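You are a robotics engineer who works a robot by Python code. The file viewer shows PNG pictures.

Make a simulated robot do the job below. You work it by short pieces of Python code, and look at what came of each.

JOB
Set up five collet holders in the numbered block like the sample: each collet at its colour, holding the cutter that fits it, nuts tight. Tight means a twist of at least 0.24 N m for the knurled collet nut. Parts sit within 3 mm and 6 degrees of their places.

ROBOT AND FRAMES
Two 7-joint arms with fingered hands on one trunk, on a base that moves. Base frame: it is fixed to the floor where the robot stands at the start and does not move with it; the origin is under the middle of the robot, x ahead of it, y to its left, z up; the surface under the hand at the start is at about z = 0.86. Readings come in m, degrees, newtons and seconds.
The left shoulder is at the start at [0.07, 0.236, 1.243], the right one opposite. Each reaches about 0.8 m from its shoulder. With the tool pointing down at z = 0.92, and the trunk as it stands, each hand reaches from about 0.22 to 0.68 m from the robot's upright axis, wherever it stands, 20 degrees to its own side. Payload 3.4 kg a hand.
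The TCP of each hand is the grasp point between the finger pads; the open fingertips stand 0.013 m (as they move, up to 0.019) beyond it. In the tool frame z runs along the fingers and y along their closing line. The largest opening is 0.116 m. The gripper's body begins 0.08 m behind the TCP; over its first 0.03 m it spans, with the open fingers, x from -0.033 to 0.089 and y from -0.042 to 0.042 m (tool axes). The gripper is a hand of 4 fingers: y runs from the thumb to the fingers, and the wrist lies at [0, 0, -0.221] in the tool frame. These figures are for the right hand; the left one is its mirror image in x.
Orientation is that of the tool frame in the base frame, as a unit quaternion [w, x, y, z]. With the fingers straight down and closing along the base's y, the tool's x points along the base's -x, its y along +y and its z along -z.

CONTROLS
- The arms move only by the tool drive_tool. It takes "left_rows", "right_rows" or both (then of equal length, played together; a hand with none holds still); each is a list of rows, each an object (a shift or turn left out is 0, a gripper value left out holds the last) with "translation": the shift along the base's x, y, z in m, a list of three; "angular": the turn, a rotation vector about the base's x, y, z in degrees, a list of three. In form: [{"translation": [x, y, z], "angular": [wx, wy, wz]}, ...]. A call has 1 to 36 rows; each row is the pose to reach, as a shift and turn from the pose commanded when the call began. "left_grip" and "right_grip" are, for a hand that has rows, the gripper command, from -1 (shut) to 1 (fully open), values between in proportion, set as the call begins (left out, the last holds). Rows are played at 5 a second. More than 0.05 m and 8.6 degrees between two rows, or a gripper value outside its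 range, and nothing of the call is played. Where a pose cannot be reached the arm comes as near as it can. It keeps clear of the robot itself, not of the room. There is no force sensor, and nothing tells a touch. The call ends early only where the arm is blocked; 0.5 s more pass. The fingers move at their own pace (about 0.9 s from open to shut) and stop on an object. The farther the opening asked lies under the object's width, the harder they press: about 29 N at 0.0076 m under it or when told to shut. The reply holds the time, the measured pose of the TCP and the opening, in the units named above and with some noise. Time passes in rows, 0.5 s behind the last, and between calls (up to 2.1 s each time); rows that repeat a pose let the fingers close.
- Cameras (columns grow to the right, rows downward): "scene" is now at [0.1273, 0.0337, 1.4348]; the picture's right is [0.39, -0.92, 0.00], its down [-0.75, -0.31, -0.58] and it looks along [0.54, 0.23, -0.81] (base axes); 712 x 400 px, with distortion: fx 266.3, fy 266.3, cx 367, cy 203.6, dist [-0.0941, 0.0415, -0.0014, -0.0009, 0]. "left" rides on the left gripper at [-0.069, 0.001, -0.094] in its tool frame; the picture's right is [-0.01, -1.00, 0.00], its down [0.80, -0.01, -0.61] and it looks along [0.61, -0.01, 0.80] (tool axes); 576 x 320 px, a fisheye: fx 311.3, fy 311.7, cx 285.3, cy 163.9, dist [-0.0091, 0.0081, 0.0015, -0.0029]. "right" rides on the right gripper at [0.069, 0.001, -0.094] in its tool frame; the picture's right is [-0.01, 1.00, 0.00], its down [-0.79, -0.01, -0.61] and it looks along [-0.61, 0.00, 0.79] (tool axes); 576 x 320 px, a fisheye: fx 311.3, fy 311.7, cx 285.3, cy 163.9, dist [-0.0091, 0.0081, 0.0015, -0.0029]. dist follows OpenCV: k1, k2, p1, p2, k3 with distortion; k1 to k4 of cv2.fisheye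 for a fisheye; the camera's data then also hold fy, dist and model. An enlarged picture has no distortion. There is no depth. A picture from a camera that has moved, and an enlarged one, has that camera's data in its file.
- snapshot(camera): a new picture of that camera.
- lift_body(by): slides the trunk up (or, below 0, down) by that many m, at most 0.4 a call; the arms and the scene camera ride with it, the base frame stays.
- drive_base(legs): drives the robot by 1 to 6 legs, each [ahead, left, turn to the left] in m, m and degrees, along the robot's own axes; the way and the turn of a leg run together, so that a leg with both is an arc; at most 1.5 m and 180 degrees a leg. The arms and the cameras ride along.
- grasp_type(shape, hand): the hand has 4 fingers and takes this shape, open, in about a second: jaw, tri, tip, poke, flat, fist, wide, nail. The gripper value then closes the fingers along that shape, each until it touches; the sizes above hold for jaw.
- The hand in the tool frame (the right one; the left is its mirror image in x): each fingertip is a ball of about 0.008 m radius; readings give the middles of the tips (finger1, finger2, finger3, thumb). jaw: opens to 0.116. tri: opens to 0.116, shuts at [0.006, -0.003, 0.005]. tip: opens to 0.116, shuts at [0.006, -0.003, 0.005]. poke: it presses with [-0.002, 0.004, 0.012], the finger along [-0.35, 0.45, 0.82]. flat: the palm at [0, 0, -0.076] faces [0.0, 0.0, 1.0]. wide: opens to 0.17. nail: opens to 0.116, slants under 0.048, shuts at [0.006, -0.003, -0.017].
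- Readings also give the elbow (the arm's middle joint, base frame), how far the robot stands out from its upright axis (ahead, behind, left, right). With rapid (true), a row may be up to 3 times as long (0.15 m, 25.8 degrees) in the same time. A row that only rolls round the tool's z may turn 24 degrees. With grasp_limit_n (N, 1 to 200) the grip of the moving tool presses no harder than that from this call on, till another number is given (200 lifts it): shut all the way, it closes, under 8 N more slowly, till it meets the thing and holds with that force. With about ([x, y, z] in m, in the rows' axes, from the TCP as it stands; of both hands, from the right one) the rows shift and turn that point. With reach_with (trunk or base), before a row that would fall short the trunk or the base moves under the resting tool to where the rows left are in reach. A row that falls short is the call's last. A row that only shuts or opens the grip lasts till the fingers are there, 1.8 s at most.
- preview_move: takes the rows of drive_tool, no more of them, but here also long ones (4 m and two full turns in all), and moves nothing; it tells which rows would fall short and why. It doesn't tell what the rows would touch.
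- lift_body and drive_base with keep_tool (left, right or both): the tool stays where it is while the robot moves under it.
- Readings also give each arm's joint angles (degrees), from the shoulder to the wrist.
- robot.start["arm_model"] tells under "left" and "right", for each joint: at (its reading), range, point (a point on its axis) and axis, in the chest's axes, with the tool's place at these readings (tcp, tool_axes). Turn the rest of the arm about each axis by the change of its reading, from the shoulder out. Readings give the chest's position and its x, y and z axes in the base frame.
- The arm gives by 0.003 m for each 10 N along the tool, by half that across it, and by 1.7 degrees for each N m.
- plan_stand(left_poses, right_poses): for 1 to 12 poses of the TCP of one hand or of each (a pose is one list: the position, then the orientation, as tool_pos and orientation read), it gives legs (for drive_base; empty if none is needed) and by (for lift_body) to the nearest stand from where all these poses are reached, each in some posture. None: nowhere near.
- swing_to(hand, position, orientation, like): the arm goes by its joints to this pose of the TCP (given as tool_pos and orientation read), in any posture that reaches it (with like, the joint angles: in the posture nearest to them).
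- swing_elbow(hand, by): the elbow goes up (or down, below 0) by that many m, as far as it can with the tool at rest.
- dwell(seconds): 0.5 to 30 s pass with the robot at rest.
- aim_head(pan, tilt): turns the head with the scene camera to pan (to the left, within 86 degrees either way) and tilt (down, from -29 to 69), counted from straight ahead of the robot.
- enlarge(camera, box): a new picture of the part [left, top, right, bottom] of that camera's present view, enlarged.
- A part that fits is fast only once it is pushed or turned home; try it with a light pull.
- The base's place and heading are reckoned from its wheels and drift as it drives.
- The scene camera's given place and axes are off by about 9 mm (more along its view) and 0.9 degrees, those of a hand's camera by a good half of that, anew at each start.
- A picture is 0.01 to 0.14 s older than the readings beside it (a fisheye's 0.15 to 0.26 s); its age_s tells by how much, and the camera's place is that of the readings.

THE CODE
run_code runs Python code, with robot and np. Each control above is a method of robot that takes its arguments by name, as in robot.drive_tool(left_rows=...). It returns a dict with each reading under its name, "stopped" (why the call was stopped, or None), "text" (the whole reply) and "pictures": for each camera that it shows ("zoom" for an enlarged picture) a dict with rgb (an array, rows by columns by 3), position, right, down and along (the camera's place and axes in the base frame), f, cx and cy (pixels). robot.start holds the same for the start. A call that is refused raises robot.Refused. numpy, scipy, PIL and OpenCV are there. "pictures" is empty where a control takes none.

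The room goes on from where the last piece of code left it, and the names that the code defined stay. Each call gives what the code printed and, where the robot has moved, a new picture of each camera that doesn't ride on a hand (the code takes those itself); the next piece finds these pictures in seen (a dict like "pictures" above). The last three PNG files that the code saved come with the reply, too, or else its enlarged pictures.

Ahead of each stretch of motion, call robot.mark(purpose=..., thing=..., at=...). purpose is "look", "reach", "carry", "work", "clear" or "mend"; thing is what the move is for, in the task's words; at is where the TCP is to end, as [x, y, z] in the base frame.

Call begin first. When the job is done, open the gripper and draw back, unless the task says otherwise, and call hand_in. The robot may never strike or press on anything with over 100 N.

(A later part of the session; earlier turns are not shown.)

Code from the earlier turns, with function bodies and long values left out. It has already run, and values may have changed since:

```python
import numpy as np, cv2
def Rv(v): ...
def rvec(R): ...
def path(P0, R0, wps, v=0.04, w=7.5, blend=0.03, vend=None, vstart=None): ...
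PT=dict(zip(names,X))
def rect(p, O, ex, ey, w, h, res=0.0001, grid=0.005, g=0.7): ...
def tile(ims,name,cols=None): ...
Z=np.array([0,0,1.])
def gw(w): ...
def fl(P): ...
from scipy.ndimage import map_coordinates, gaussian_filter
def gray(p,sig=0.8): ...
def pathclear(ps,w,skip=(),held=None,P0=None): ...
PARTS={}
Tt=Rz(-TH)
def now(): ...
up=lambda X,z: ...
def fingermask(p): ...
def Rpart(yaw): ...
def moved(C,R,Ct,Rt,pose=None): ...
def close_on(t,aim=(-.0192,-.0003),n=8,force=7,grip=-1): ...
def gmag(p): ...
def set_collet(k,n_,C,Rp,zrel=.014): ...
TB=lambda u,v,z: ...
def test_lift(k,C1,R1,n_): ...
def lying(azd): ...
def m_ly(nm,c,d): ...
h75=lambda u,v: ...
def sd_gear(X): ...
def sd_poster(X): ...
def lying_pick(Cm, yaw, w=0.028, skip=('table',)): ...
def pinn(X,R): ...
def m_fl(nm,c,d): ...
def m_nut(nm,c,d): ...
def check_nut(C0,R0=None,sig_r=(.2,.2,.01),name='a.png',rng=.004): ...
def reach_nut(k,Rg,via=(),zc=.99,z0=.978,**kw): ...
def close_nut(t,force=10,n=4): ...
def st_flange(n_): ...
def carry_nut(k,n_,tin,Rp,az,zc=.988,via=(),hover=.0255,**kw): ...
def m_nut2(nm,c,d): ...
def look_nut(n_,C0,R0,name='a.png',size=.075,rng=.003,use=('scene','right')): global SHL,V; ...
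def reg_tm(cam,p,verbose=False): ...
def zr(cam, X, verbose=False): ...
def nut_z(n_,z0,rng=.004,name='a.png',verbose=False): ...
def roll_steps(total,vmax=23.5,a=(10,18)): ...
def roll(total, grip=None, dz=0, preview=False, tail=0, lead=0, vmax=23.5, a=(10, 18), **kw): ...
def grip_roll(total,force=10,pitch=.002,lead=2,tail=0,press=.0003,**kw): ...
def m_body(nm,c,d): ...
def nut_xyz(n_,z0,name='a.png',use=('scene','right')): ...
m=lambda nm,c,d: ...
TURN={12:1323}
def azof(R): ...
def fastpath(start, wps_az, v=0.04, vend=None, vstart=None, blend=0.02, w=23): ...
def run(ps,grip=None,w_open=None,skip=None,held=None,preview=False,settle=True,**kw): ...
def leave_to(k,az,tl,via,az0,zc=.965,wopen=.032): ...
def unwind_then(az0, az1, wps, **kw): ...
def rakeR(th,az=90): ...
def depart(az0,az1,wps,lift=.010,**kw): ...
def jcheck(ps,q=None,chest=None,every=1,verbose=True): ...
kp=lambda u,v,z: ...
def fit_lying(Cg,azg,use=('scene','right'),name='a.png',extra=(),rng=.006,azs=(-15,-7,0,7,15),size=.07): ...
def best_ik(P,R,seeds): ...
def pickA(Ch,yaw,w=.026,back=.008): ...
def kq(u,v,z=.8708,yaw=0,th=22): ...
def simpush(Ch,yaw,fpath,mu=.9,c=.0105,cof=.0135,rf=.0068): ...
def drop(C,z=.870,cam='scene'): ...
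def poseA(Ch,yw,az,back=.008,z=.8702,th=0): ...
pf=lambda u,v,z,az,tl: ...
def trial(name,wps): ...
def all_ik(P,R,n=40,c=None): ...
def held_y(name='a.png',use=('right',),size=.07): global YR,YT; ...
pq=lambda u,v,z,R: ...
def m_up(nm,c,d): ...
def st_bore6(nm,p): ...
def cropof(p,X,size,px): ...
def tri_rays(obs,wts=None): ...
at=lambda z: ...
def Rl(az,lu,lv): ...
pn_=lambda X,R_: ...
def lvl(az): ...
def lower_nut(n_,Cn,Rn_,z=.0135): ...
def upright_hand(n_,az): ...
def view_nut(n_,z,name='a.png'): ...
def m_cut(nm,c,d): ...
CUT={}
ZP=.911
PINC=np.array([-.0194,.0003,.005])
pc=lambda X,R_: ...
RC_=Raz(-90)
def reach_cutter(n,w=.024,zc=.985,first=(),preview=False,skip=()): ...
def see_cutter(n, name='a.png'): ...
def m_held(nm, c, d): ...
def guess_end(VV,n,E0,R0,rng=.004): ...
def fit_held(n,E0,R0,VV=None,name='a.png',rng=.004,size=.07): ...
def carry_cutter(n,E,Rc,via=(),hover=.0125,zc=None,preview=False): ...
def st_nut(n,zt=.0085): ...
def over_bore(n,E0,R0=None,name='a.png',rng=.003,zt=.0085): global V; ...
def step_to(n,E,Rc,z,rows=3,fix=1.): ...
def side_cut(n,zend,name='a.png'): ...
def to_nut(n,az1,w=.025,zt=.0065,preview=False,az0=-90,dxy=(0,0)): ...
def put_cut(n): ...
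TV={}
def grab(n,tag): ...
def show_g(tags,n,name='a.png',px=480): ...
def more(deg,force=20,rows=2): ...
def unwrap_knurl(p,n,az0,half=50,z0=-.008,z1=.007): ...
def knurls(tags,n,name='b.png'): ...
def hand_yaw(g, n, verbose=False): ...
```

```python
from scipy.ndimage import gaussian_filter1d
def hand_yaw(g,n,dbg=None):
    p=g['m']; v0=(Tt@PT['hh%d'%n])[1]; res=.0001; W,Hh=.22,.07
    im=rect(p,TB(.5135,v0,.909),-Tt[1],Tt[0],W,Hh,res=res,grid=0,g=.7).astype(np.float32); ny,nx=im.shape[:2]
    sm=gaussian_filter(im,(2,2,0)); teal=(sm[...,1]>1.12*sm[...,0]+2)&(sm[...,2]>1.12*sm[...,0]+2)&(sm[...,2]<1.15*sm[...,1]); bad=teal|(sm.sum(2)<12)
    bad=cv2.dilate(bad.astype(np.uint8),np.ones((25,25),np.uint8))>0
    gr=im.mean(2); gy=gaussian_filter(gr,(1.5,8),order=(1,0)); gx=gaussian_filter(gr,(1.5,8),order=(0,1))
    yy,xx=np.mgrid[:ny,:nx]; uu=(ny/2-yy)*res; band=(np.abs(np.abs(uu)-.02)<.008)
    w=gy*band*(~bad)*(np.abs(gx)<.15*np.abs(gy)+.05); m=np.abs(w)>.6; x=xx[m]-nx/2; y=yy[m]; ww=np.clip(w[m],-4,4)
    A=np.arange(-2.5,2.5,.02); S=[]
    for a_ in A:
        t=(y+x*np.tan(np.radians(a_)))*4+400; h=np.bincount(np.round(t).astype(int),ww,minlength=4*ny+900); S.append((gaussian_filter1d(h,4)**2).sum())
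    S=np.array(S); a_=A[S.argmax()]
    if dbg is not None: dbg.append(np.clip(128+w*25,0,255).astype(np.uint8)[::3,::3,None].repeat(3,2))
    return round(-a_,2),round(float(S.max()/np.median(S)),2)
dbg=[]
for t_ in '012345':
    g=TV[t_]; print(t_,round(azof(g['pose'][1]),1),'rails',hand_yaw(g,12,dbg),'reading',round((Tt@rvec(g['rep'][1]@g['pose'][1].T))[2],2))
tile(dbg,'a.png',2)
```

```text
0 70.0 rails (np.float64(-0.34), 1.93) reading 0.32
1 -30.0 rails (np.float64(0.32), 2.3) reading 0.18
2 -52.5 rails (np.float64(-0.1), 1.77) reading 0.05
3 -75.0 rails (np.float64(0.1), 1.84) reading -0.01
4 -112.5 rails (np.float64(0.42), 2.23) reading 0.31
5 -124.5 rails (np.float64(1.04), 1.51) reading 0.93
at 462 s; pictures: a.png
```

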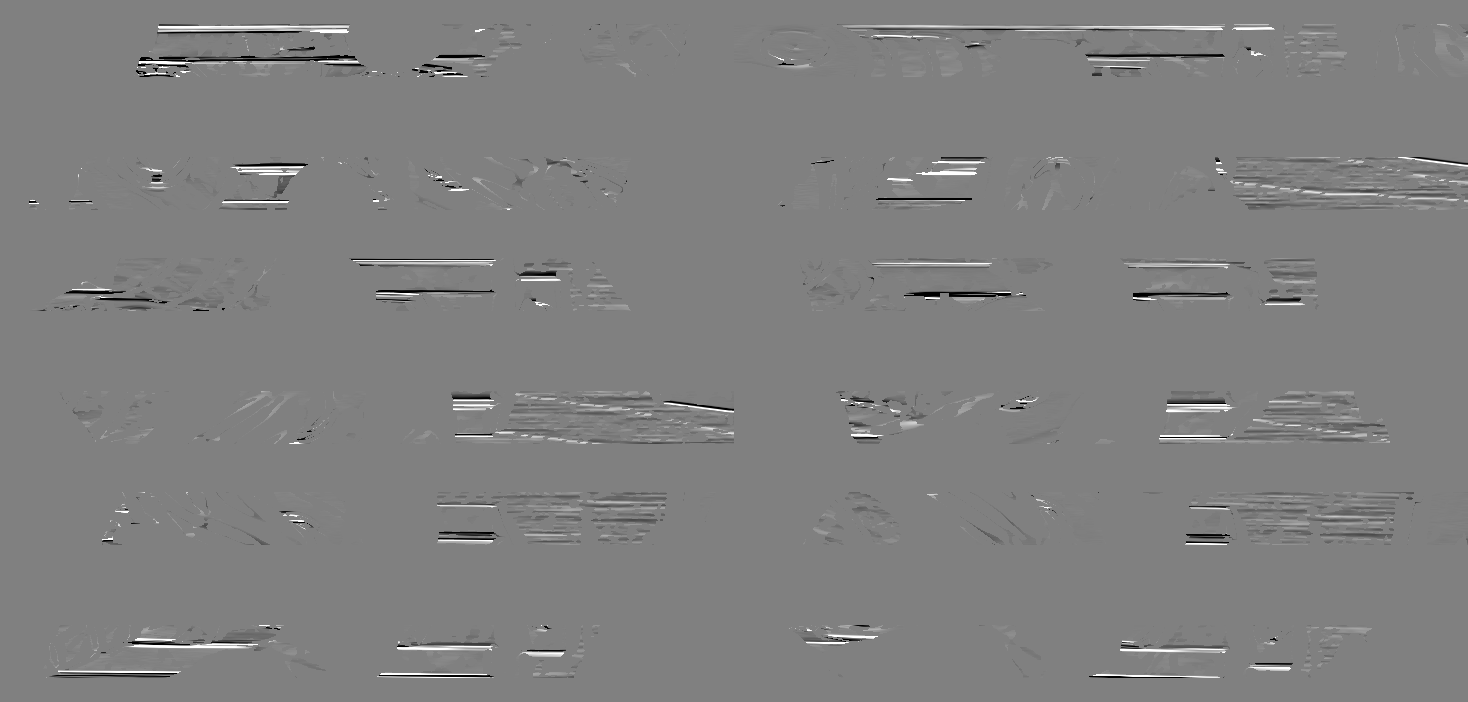

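```python
def twist(n,tag):
    g=grab(n,tag); print(tag,'az',round(azof(g['pose'][1]),1),'rails',hand_yaw(g,n),'reading',round((Tt@rvec(g['rep'][1]@g['pose'][1].T))[2],2)); return g
r=more(8,rows=1); g=twist(12,'6'); knurls(['4','5','6'],12); show_g(['6'],12,px=520)
```

```text
t 463.1 pin(table) [0.5008 0.1251 0.938 ] reported-mine mm [ 1.6  0.2 -0.9] deg [ 0.13 -0.29  1.23] w 0.0123 q [50.9, 79.4, -66.5, 136.3, -106.0, 84.3, -143.4] cz 1.2386
[[-0.019, 0.0144, 0.0037], [0.0191, 0.0044, 0.0017], [0.0193, -0.0076, 0.0027], [-0.02, -0.012, 0.003]]
6 az -132.5 rails (np.float64(0.56), 1.25) reading 1.23
at 463 s; pictures: scene, b.png, a.png
```

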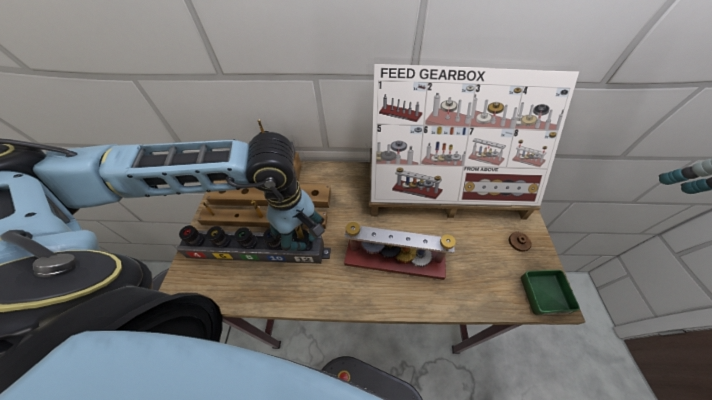

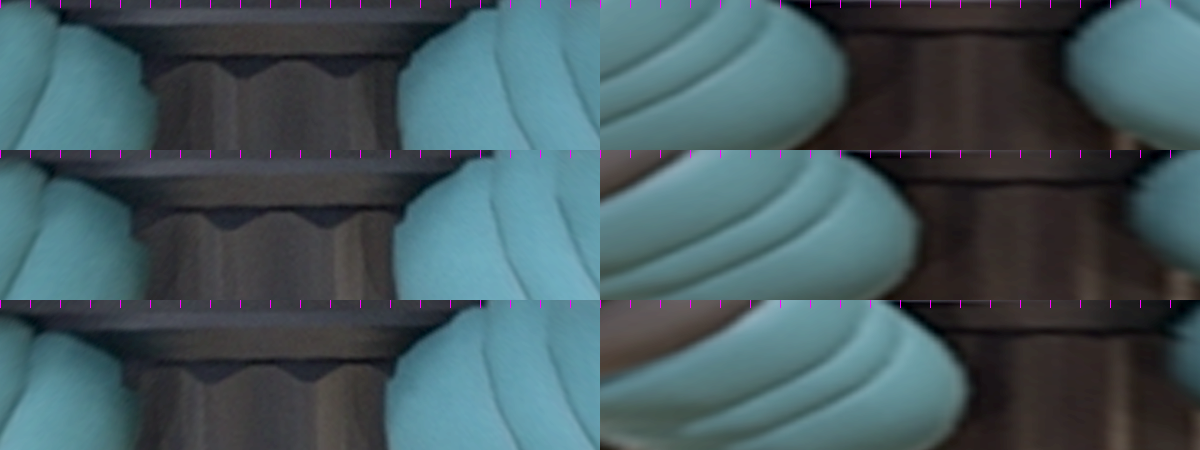

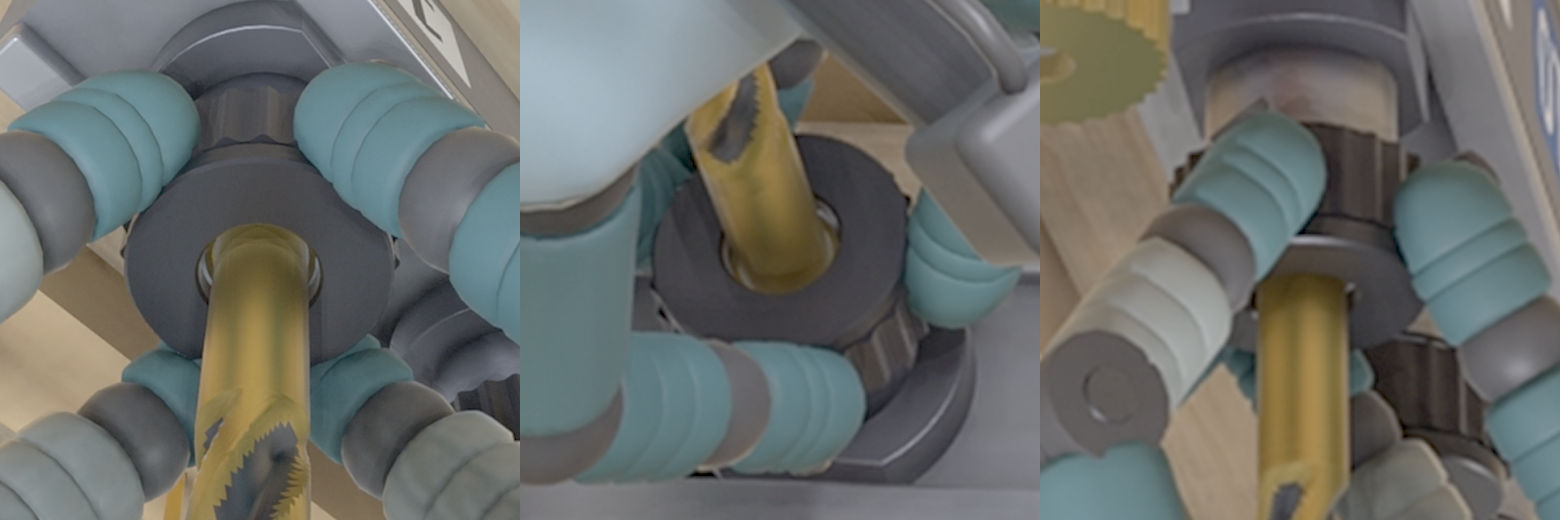

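```python
TURN[12]=1525.5
def next_cutter(n_from,n,w=.025,via=(),zc=None,preview=False):
    P,R=now(); G=up(CUT[n],ZP); zc=zc or PARTS['c%d'%n_from][0][0][2]+.026
    wps=[(up(P,P[2]+.012),R),(up(P,zc),RC_)]+list(via)+[pc(up(G,zc-.005),RC_),pc(G,RC_)]
    ps=[(P,R),(P,R)]+path(P,R,wps,v=.034,w=7.8,blend=.014,vstart=.006,vend=.004)
    c=pathclear(ps,w,['table','N%d'%n_from,'K%d'%n_from,'Hhole%d'%n_from],P0=(P,R)); print(len(ps),c); o=jcheck(ps)
    if preview: return
    assert c[0][1]>.5 and o[:,7:].max()<.5
    robot.mark(purpose='reach',thing='%d mm cutter'%n,at=fl(wps[-1][0]))
    return run(ps,grip=gw(w))
r=next_cutter(12,8); t=see_cutter(8)
```

```text
16 [('N10', 4.3), ('c8', 8.1), ('Hhole10', 12.6), ('K10', 13.2)]
margins [109.  66.  81.   5.  59.  18.  27.] err [0. 0.] q end [  51.   74.  -66.  116. -105.   82. -117.]
t 467.6 pin(table) [0.5991 0.1396 0.911 ] reported-mine mm [-0.7 -1.1 -2.6] deg [-0.   -0.18  0.13] w 0.0278 q [48.5, 73.8, -63.3, 116.8, -106.0, 82.5, -116.9] cz 1.237
seen-map [ 1.17 -0.72  0.  ] in tool [-20.12   1.47   5.  ]
at 468 s; pictures: scene, a.png
```

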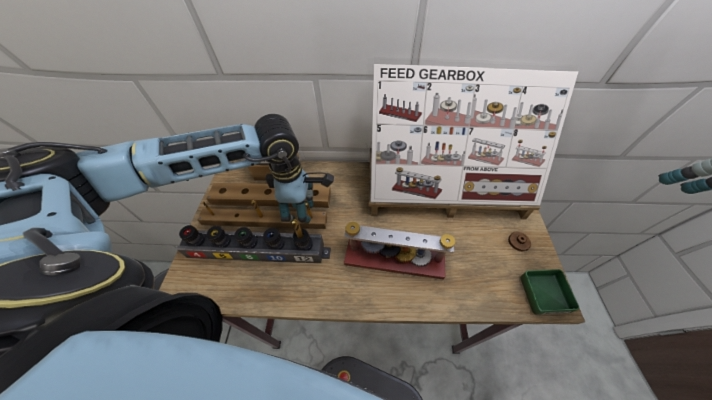

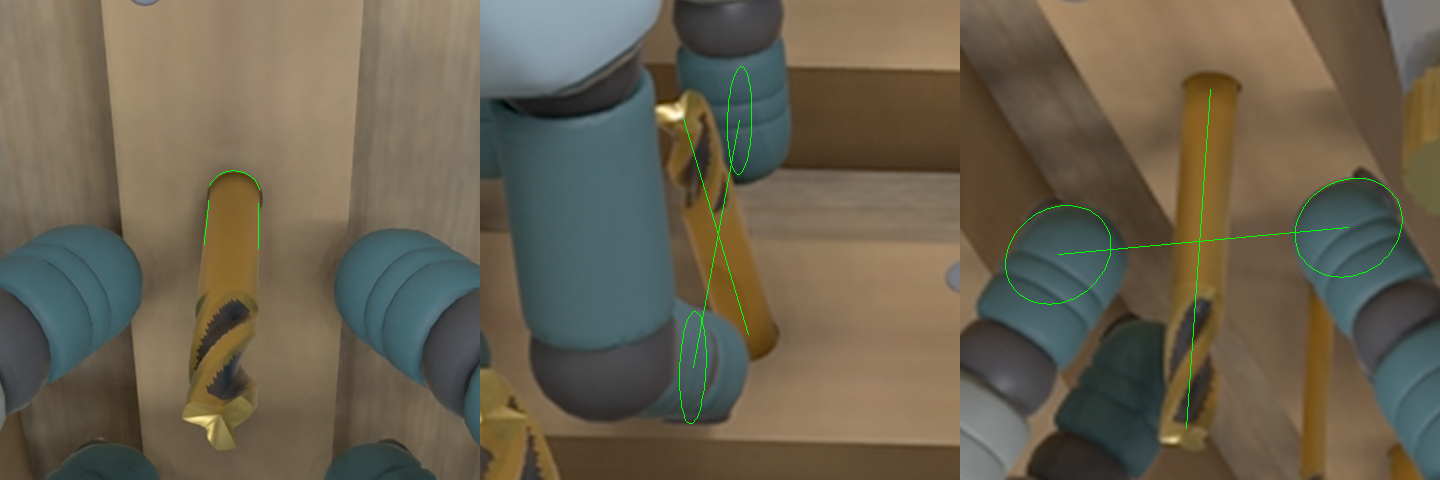

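```python
def pull_cutter(n):
    P,R=now(); PARTS.pop('c%d'%n)
    robot.mark(purpose='carry',thing='%d mm cutter'%n,at=fl(pc(PT['hh%d'%n]+Z*.024,RC_)[0]))
    r=run([(P+Z*z_,R) for z_ in (.003,.009,.017,.026,.037,.052,.069,.084,.094,.098)]); print(r['left_fingertips'])
    P,R=now(); return fit_held(n,P+R@PINC-Z*.0465,Rpart(0),rng=.005)
r=close_on(t[:2],aim=(-.0192,.0009),n=8,force=6); print(r['left_fingertips'])
t=see_cutter(8,'b.png'); tp=np.array(r['left_fingertips'])
assert abs(tp[0,0]-tp[3,0])<.003
E,Rc=pull_cutter(8)
```

```text
closed t 469.5 near gap 3.0 far gap -3.4 mid [-0.0185 -0.0001  0.0044]
[[-0.0194, 0.0094, 0.0043], [0.0184, 0.0097, 0.0023], [0.0191, -0.0029, 0.0024], [-0.0175, -0.0096, 0.0045]]
seen-map [0.68 0.19 0.  ] in tool [-18.29   0.4    5.  ]
t 472.3 pin(table) [0.5997 0.1387 1.009 ] reported-mine mm [ 0. -1. -2.] deg [-0.08 -0.19  0.04] w 0.0051 q [57.9, 75.7, -56.7, 120.4, -95.8, 95.1, -116.1] cz 1.2431
[[-0.0191, 0.009, 0.0051], [0.0184, 0.0097, 0.0023], [0.0191, -0.0029, 0.0024], [-0.0182, -0.0109, 0.0045]]
coarse [-1.3  0.9 -0.4] [0.15, 0.15]
fit [('s0', '23/24'), ('s1', '19/24'), ('s2', '14/14'), ('r0', '24/24'), ('r1', '23/24'), ('r2', '14/14')] {}
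end (table) [0.5989 0.1391 0.9621] lean [-1.66 -0.03] in tool [-18.44  -0.55  51.88]
at 472 s; pictures: scene, b.png, a.png
```

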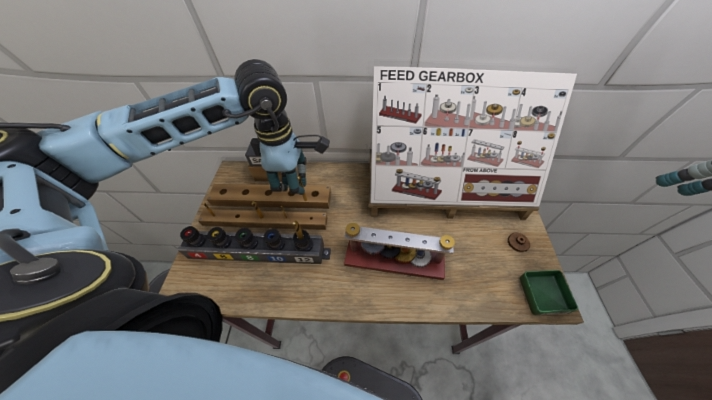

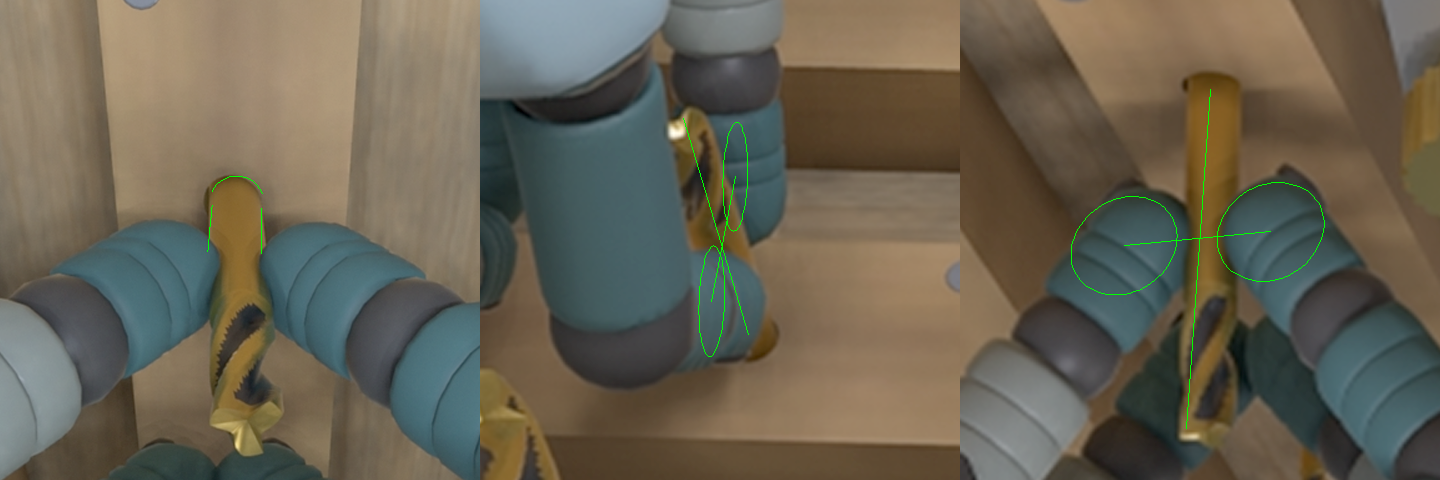

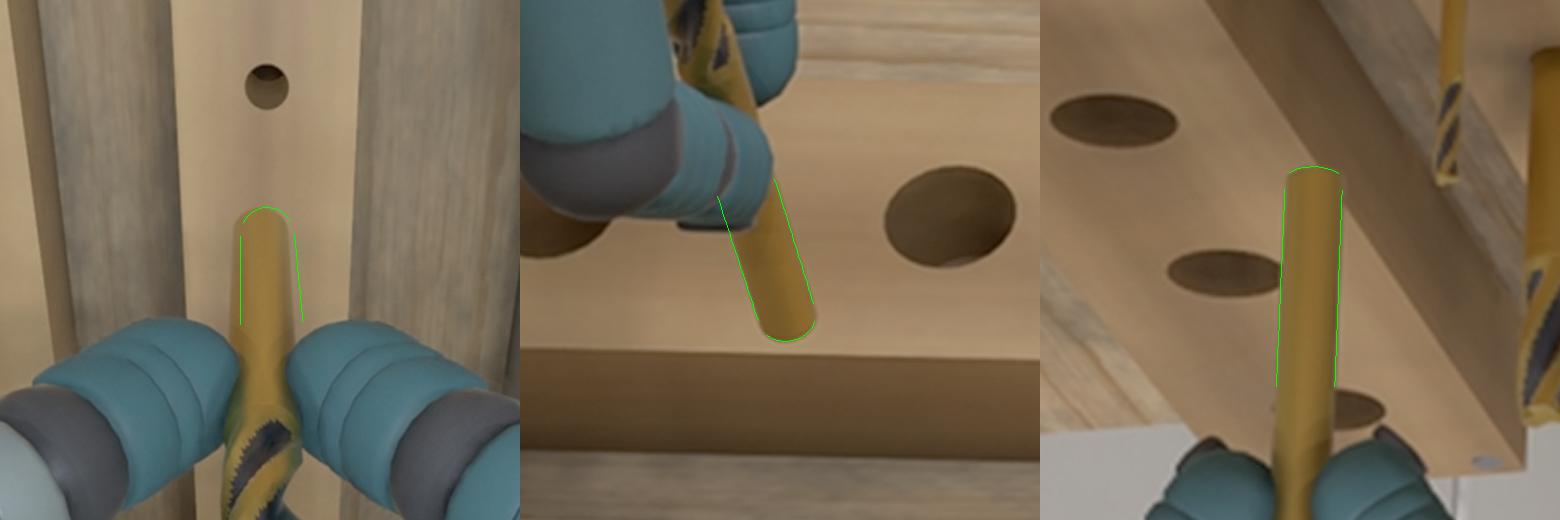

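```python
E0=carry_cutter(8,E,Rc,via=[TB(.575,.19,.966)]); E,Rc=over_bore(8,E0)
```

```text
9 [('N8', 3.8), ('K8', 8.2), ('Hhole8', 12.3), ('N10', 28.6)]
margins [113.  32.  80.   8.  70.  20.  36.] err [0. 0.] q end [  56.  115.  -67.  136.  -85.   75. -135.]
t 474.6 pin(table) [0.5153 0.2669 0.9965] reported-mine mm [-1.1 -0.3 -1.4] deg [-0.15 -0.02 -0.05] w 0.0051 q [55.2, 115.4, -66.1, 136.3, -84.5, 75.0, -135.3] cz 1.2388
[[-0.0191, 0.009, 0.0051], [0.0184, 0.0097, 0.0023], [0.0191, -0.0029, 0.0024], [-0.0182, -0.0109, 0.0045]]
coarse [-1.2 -0.3  0.8] [0.39, 0.39]
static cams: end-H [-1.2   0.16 13.03] lean [1.19 0.12]
fit l0:3/24 l1:24/24 l2:14/14 ls0:14/14 ls1:14/14 ls2:12/20 ls3:6/12 ls4:9/12 s0:22/24 s1:7/24 s2:13/14 ss0:14/14 ss1:13/14 ss2:17/20 ss3:12/12 ss4:5/12 r0:18/24 r1:20/24 r2:14/14 rs0:14/14 rs1:14/14 rs2:12/20 | shifts [[-1.22, 1.15, -2.11], [0.54, -0.37, 0.18], [0.52, -0.21, -0.3]] {}
all cams:    end-H [-0.43  0.01 12.75] lean [ 0.6  -0.46]
at 475 s; pictures: scene, a.png
```

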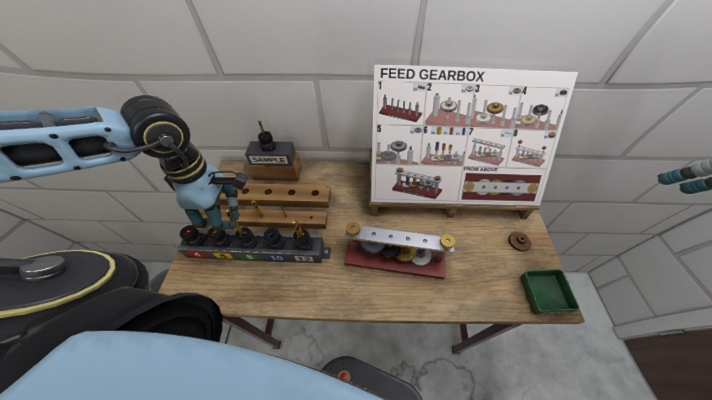

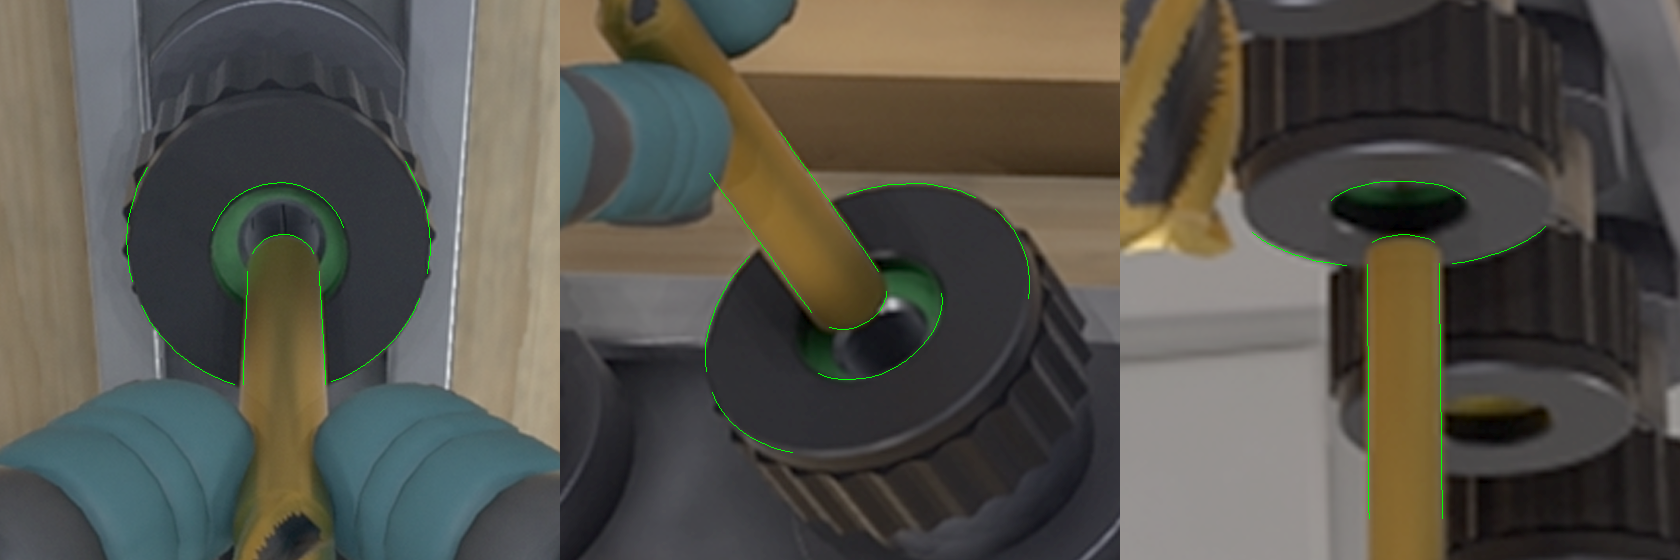

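```python
def feed(n,E,Rc,z1,gain=.8,fix=.7):
    T_=PT['hh%d'%n]; P,R=now(); z0=(E-T_)[2]; Rm=Rv(np.degrees(np.cross(Rc[:,2],Z))*fix)@Rc; tgt=up(E+(T_-E)*gain,T_[2])
    zs=[z for z in (.0095,.007,.005,.003,.001,-.0015,-.004,-.008,-.013,-.018,-.022,-.0245,-.026) if z1-1e-6<=z<z0-.0009]
    robot.mark(purpose='work',thing='%d mm cutter'%n,at=fl(P-Z*(z0+.025)))
    r=run([moved(E,Rc,tgt+Z*z,Rm,(P,R)) for z in zs],settle=False); print(r['left_fingertips']); side_cut(n,zs[-1]); return r
r=feed(8,E,Rc,-.004)
```

```text
t 476.6 pin(table) [0.5154 0.2672 0.9798] reported-mine mm [-1.5 -0.  -1.6] deg [-0.34 -0.05  0.09] w 0.0051 q [53.7, 114.9, -68.5, 136.1, -87.0, 71.4, -135.0] cz 1.2388
[[-0.0191, 0.009, 0.0051], [0.0184, 0.0097, 0.0023], [0.0191, -0.0029, 0.0024], [-0.0182, -0.0109, 0.0045]]
at 477 s; pictures: scene, a.png
```

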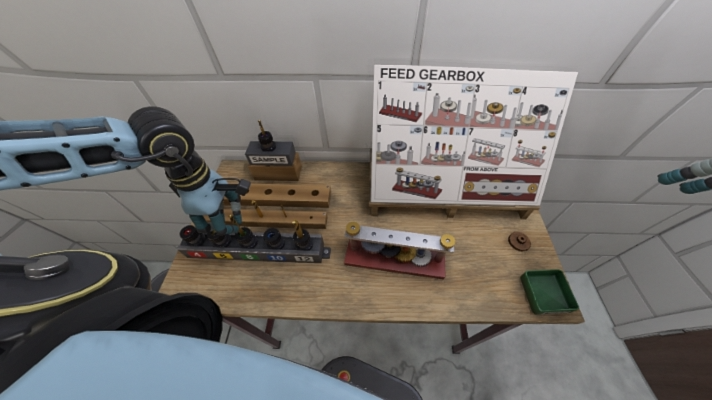

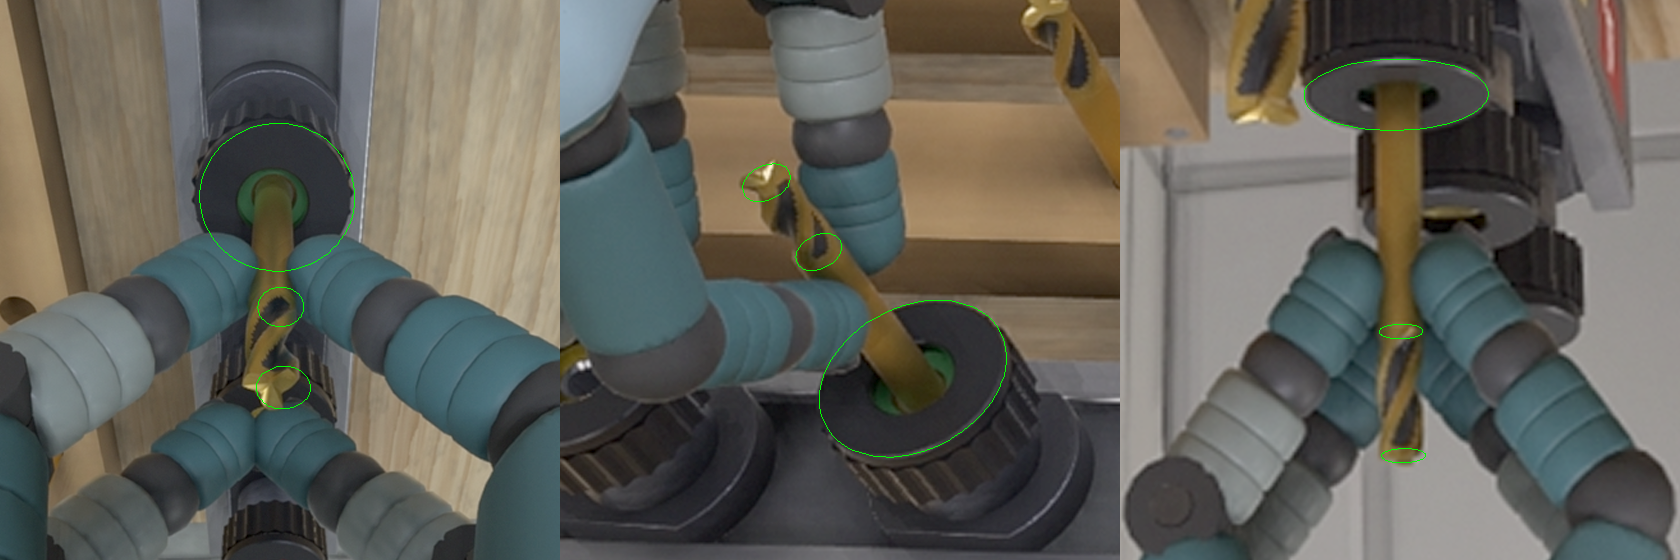

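```python
def feed_home(n,zfrom=-.004):
    P,R=now(); r=run([(P+Z*(z_-zfrom),R) for z_ in (-.008,-.013,-.018,-.022,-.0245,-.026)],settle=False); print(r['left_fingertips']); side_cut(n,-.0248)
feed_home(8)
```

```text
t 478.1 pin(table) [0.5154 0.2672 0.9578] reported-mine mm [-0.7 -0.1 -0.1] deg [-0.39 -0.11  0.03] w 0.0051 q [51.5, 113.2, -71.0, 135.2, -90.4, 68.0, -134.0] cz 1.2389
[[-0.0193, 0.0093, 0.0041], [0.0184, 0.0097, 0.0023], [0.0191, -0.0029, 0.0024], [-0.0182, -0.0109, 0.0045]]
at 478 s; pictures: scene, a.png
```

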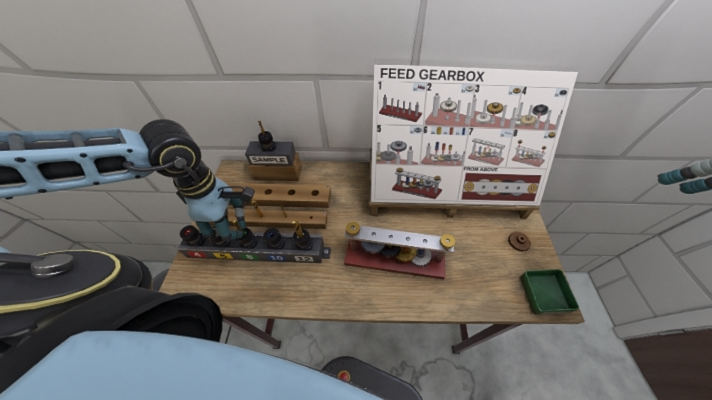

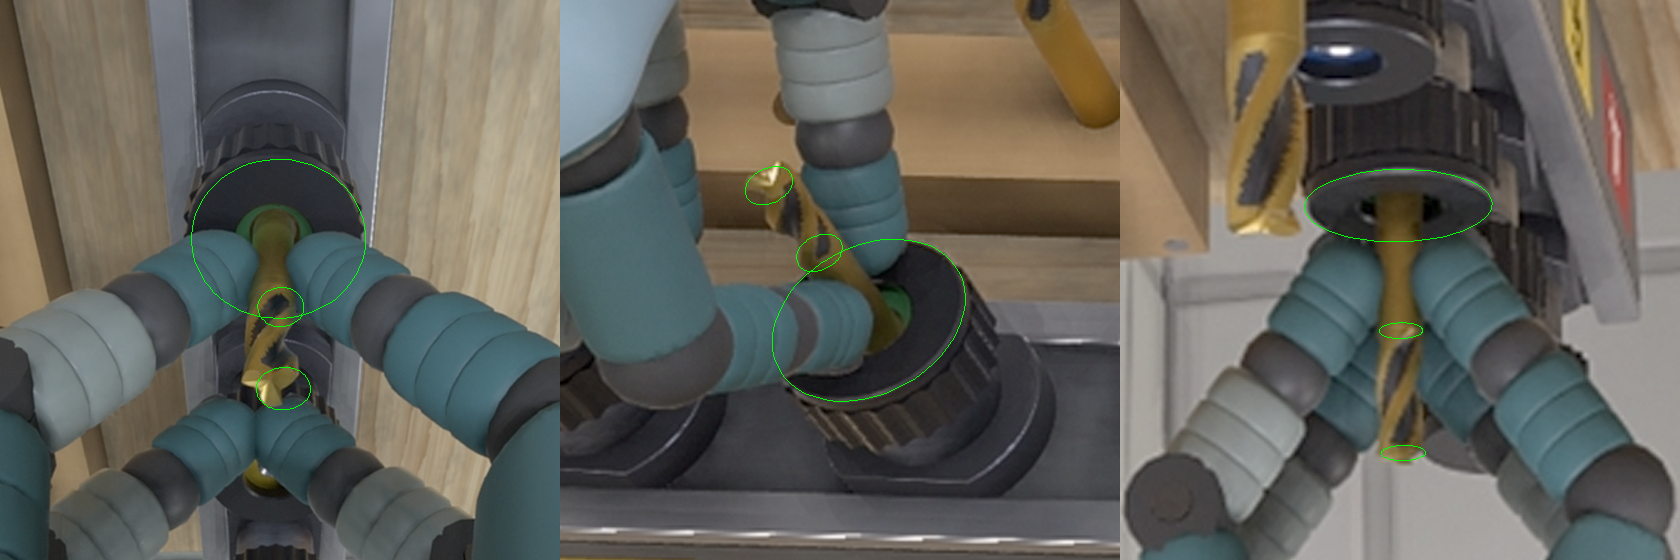

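```python
put_cut(8); r=to_nut(8,110,w=.024,dxy=(-.0003,0))
g=twist(8,'8a')
robot.mark(purpose='work',thing='collet nut',at=fl(now()[0]))
r=grip_roll(195,force=20,pitch=.0015,lead=3,tail=1,press=0.0,vmax=21,a=(7,14)); print(r['left_fingertips']); TURN[8]+=195
g=twist(8,'8b'); knurls(['8a','8b'],8); show_g(['8b'],8,px=520)
```

```text
15 [('N10', 1.7), ('N6', 1.9), ('K10', 10.6), ('K6', 10.8)]
margins [116.  34.  72.   7.  67.  46.  38.] err [0. 0.] q end [ 53. 108. -75. 136. -97.  68.  72.]
t 481.6 pin(table) [0.5061 0.2848 0.9387] reported-mine mm [ 0.4 -0.9  0.2] deg [ 0.   -0.27  0.06] w 0.0241 q [52.7, 108.7, -74.6, 137.2, -97.6, 67.9, 73.3] cz 1.2372
8a az 110.0 rails (np.float64(-0.54), 1.86) reading 0.06
t 485.4 pin(table) [0.5148 0.2485 0.9379] reported-mine mm [ 2.7  1.  -1.7] deg [-0.09 -0.29  0.74] w 0.0095 q [50.0, 108.8, -73.5, 136.6, -98.1, 65.8, -121.2] cz 1.2417
[[-0.0189, 0.0131, 0.0034], [0.0198, 0.004, 0.001], [0.0195, -0.0083, 0.0035], [-0.023, -0.0059, 0.0006]]
8b az -85.0 rails (np.float64(1.74), 2.23) reading 0.74
at 485 s; pictures: scene, b.png, a.png
```

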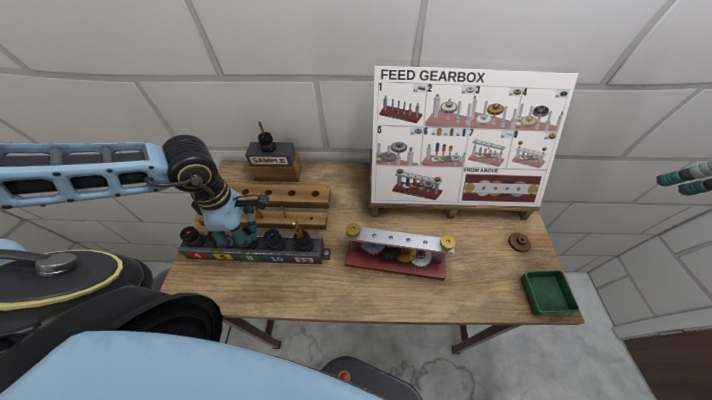

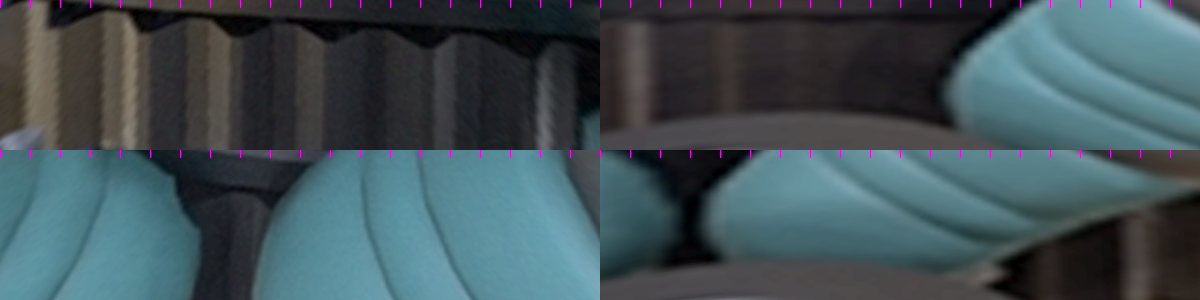

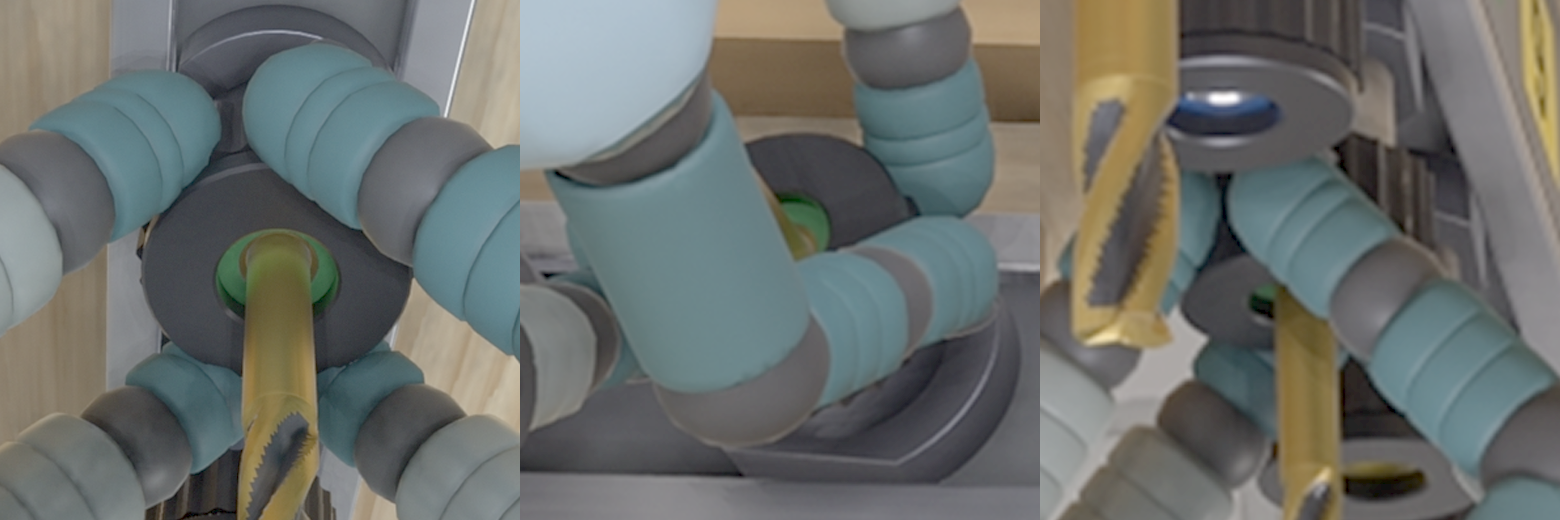

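```python
r=next_cutter(8,4,w=.024); t=see_cutter(4)
nut_xyz(8,.008,name='b.png')
```

```text
13 [('c4', 9.6), ('N10', 10.2), ('c8', 10.8), ('Hhole10', 17.0)]
margins [113.  33.  74.   5.  63.  26.  42.] err [0. 0.] q end [  49.   85.  -67.  117. -101.   75. -126.]
t 489.3 pin(table) [0.5992 0.2038 0.911 ] reported-mine mm [-1.2  0.2 -1.1] deg [-0.18 -0.17  0.15] w 0.0239 q [46.0, 85.7, -63.8, 117.5, -101.2, 75.4, -125.7] cz 1.2396
seen-map [ 1.17 -0.9   0.  ] in tool [-20.3    1.47   5.  ]
fit [('s0', '26/30'), ('s1', '19/20'), ('r0', '27/30'), ('r1', '16/20')] {}
nut top-nose [-0.43 -0.57  8.21]
at 489 s; pictures: scene, a.png, b.png
```

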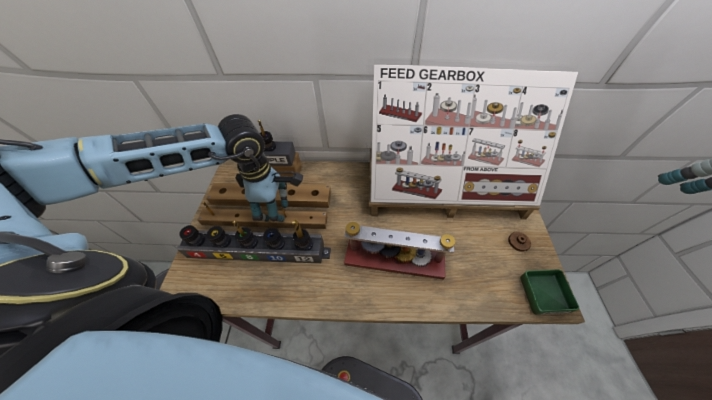

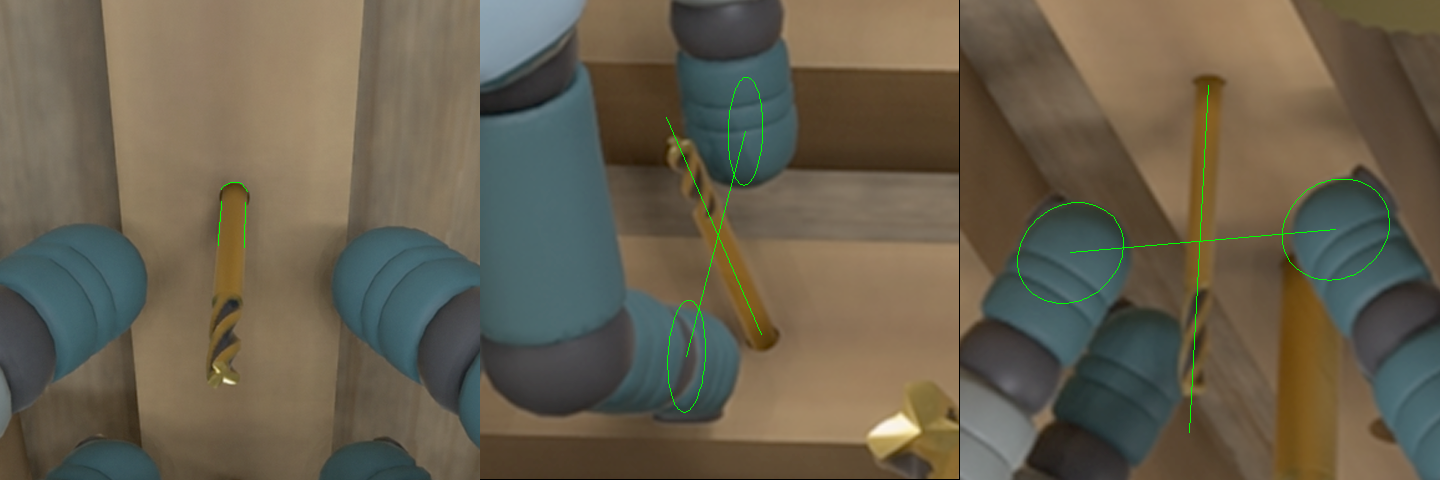

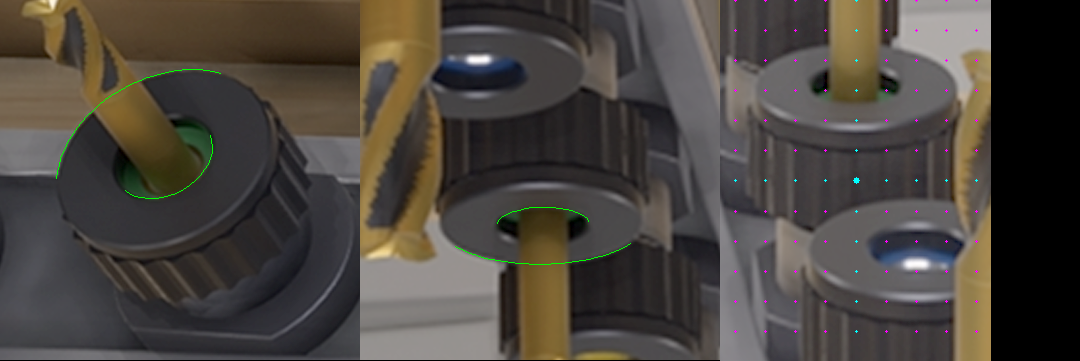

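```python
t=see_cutter(4,'b.png')
P,R=now(); d=np.r_[(t[0]+.0192)*.7,t[1]-.0007,0]; print(d)
r=run([(P+R@d,R)]*2,grip=gw(.010),settle=False); print(r['left_fingertips'])
t=see_cutter(4,'a.png')
```

```text
seen-map [ 1.17 -0.9   0.  ] in tool [-20.3    1.47   5.  ]
[-0.0008  0.0008  0.    ]
t 490.4 pin(table) [0.6   0.203 0.911] reported-mine mm [-0.3 -1.3 -1.7] deg [-0.14 -0.29  0.2 ] w 0.0098 q [46.0, 85.3, -63.7, 117.2, -101.4, 75.5, -125.6] cz 1.2396
[[-0.0188, 0.0087, 0.0021], [0.0196, 0.0081, 0.0032], [0.0186, -0.0087, 0.0032], [-0.0178, -0.0115, 0.0043]]
seen-map [0.51 0.   0.  ] in tool [-18.63   0.04   5.  ]
at 491 s; pictures: scene, b.png, a.png
```

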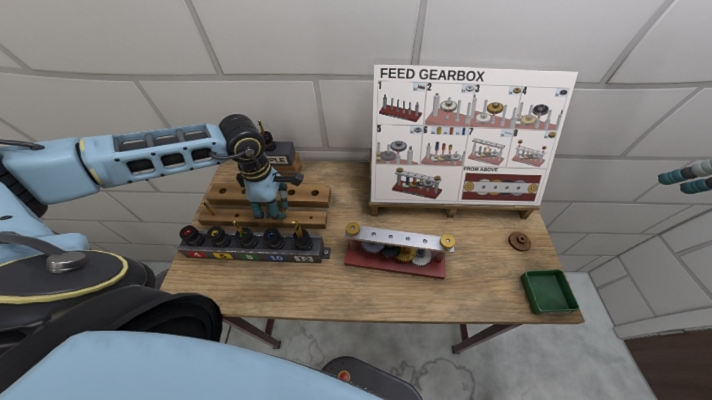

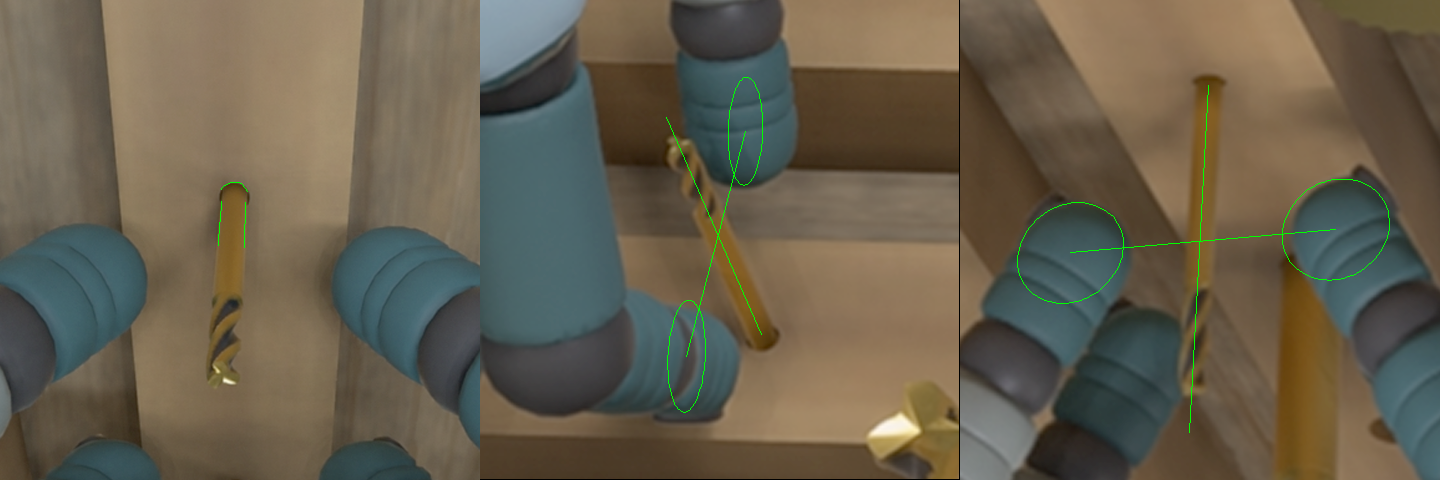

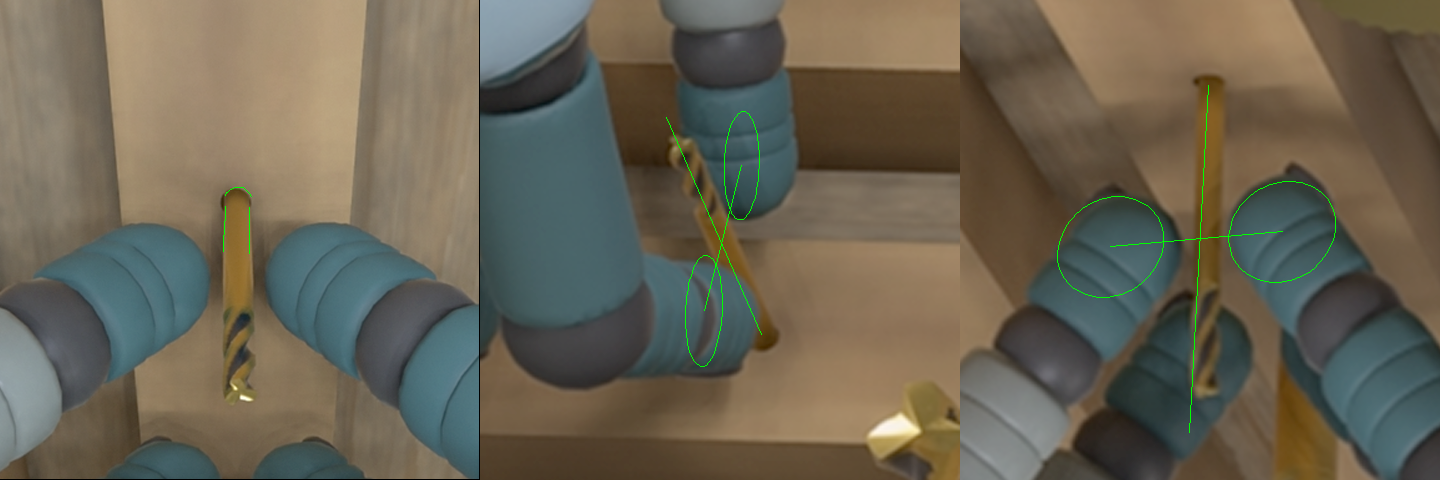

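```python
t=see_cutter(4,'a.png'); s=robot.snapshot(camera='left'); print(s['pictures']['left'].keys(), s['pictures']['left'].get('age_s'))
```

```text
seen-map [0.51 0.   0.  ] in tool [-18.63   0.04   5.  ]
dict_keys(['position', 'right', 'down', 'along', 'f', 'cx', 'cy', 'fy', 'dist', 'model', 'age_s', 'rgb']) 0.196
at 491 s; pictures: a.png
```

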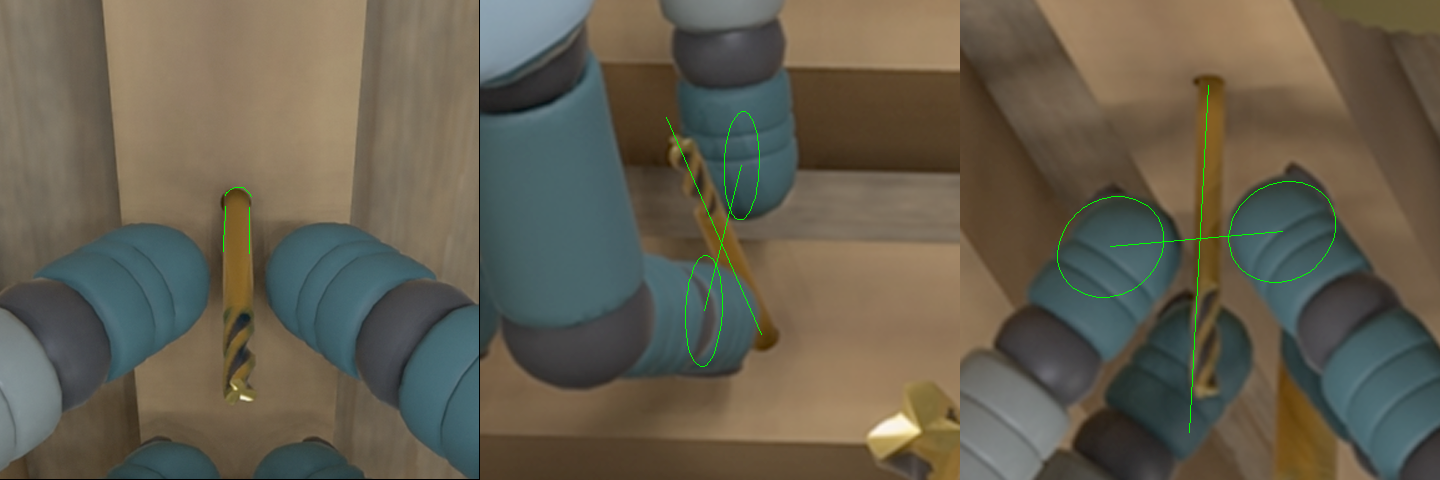

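```python
r=close_on((-.0192,0),aim=(-.0192,0),n=5,force=4.5); print(r['left_fingertips'])
t=see_cutter(4,'a.png')
```

```text
closed t 492.0 near gap 1.2 far gap -2.6 mid [-0.0185  0.0004  0.004 ]
[[-0.0195, 0.009, 0.0038], [0.0192, 0.0065, 0.0037], [0.0187, -0.0069, 0.0035], [-0.0175, -0.0082, 0.0041]]
seen-map [ 1.01 -0.73  0.  ] in tool [-19.35   0.54   5.  ]
at 492 s; pictures: scene, a.png
```

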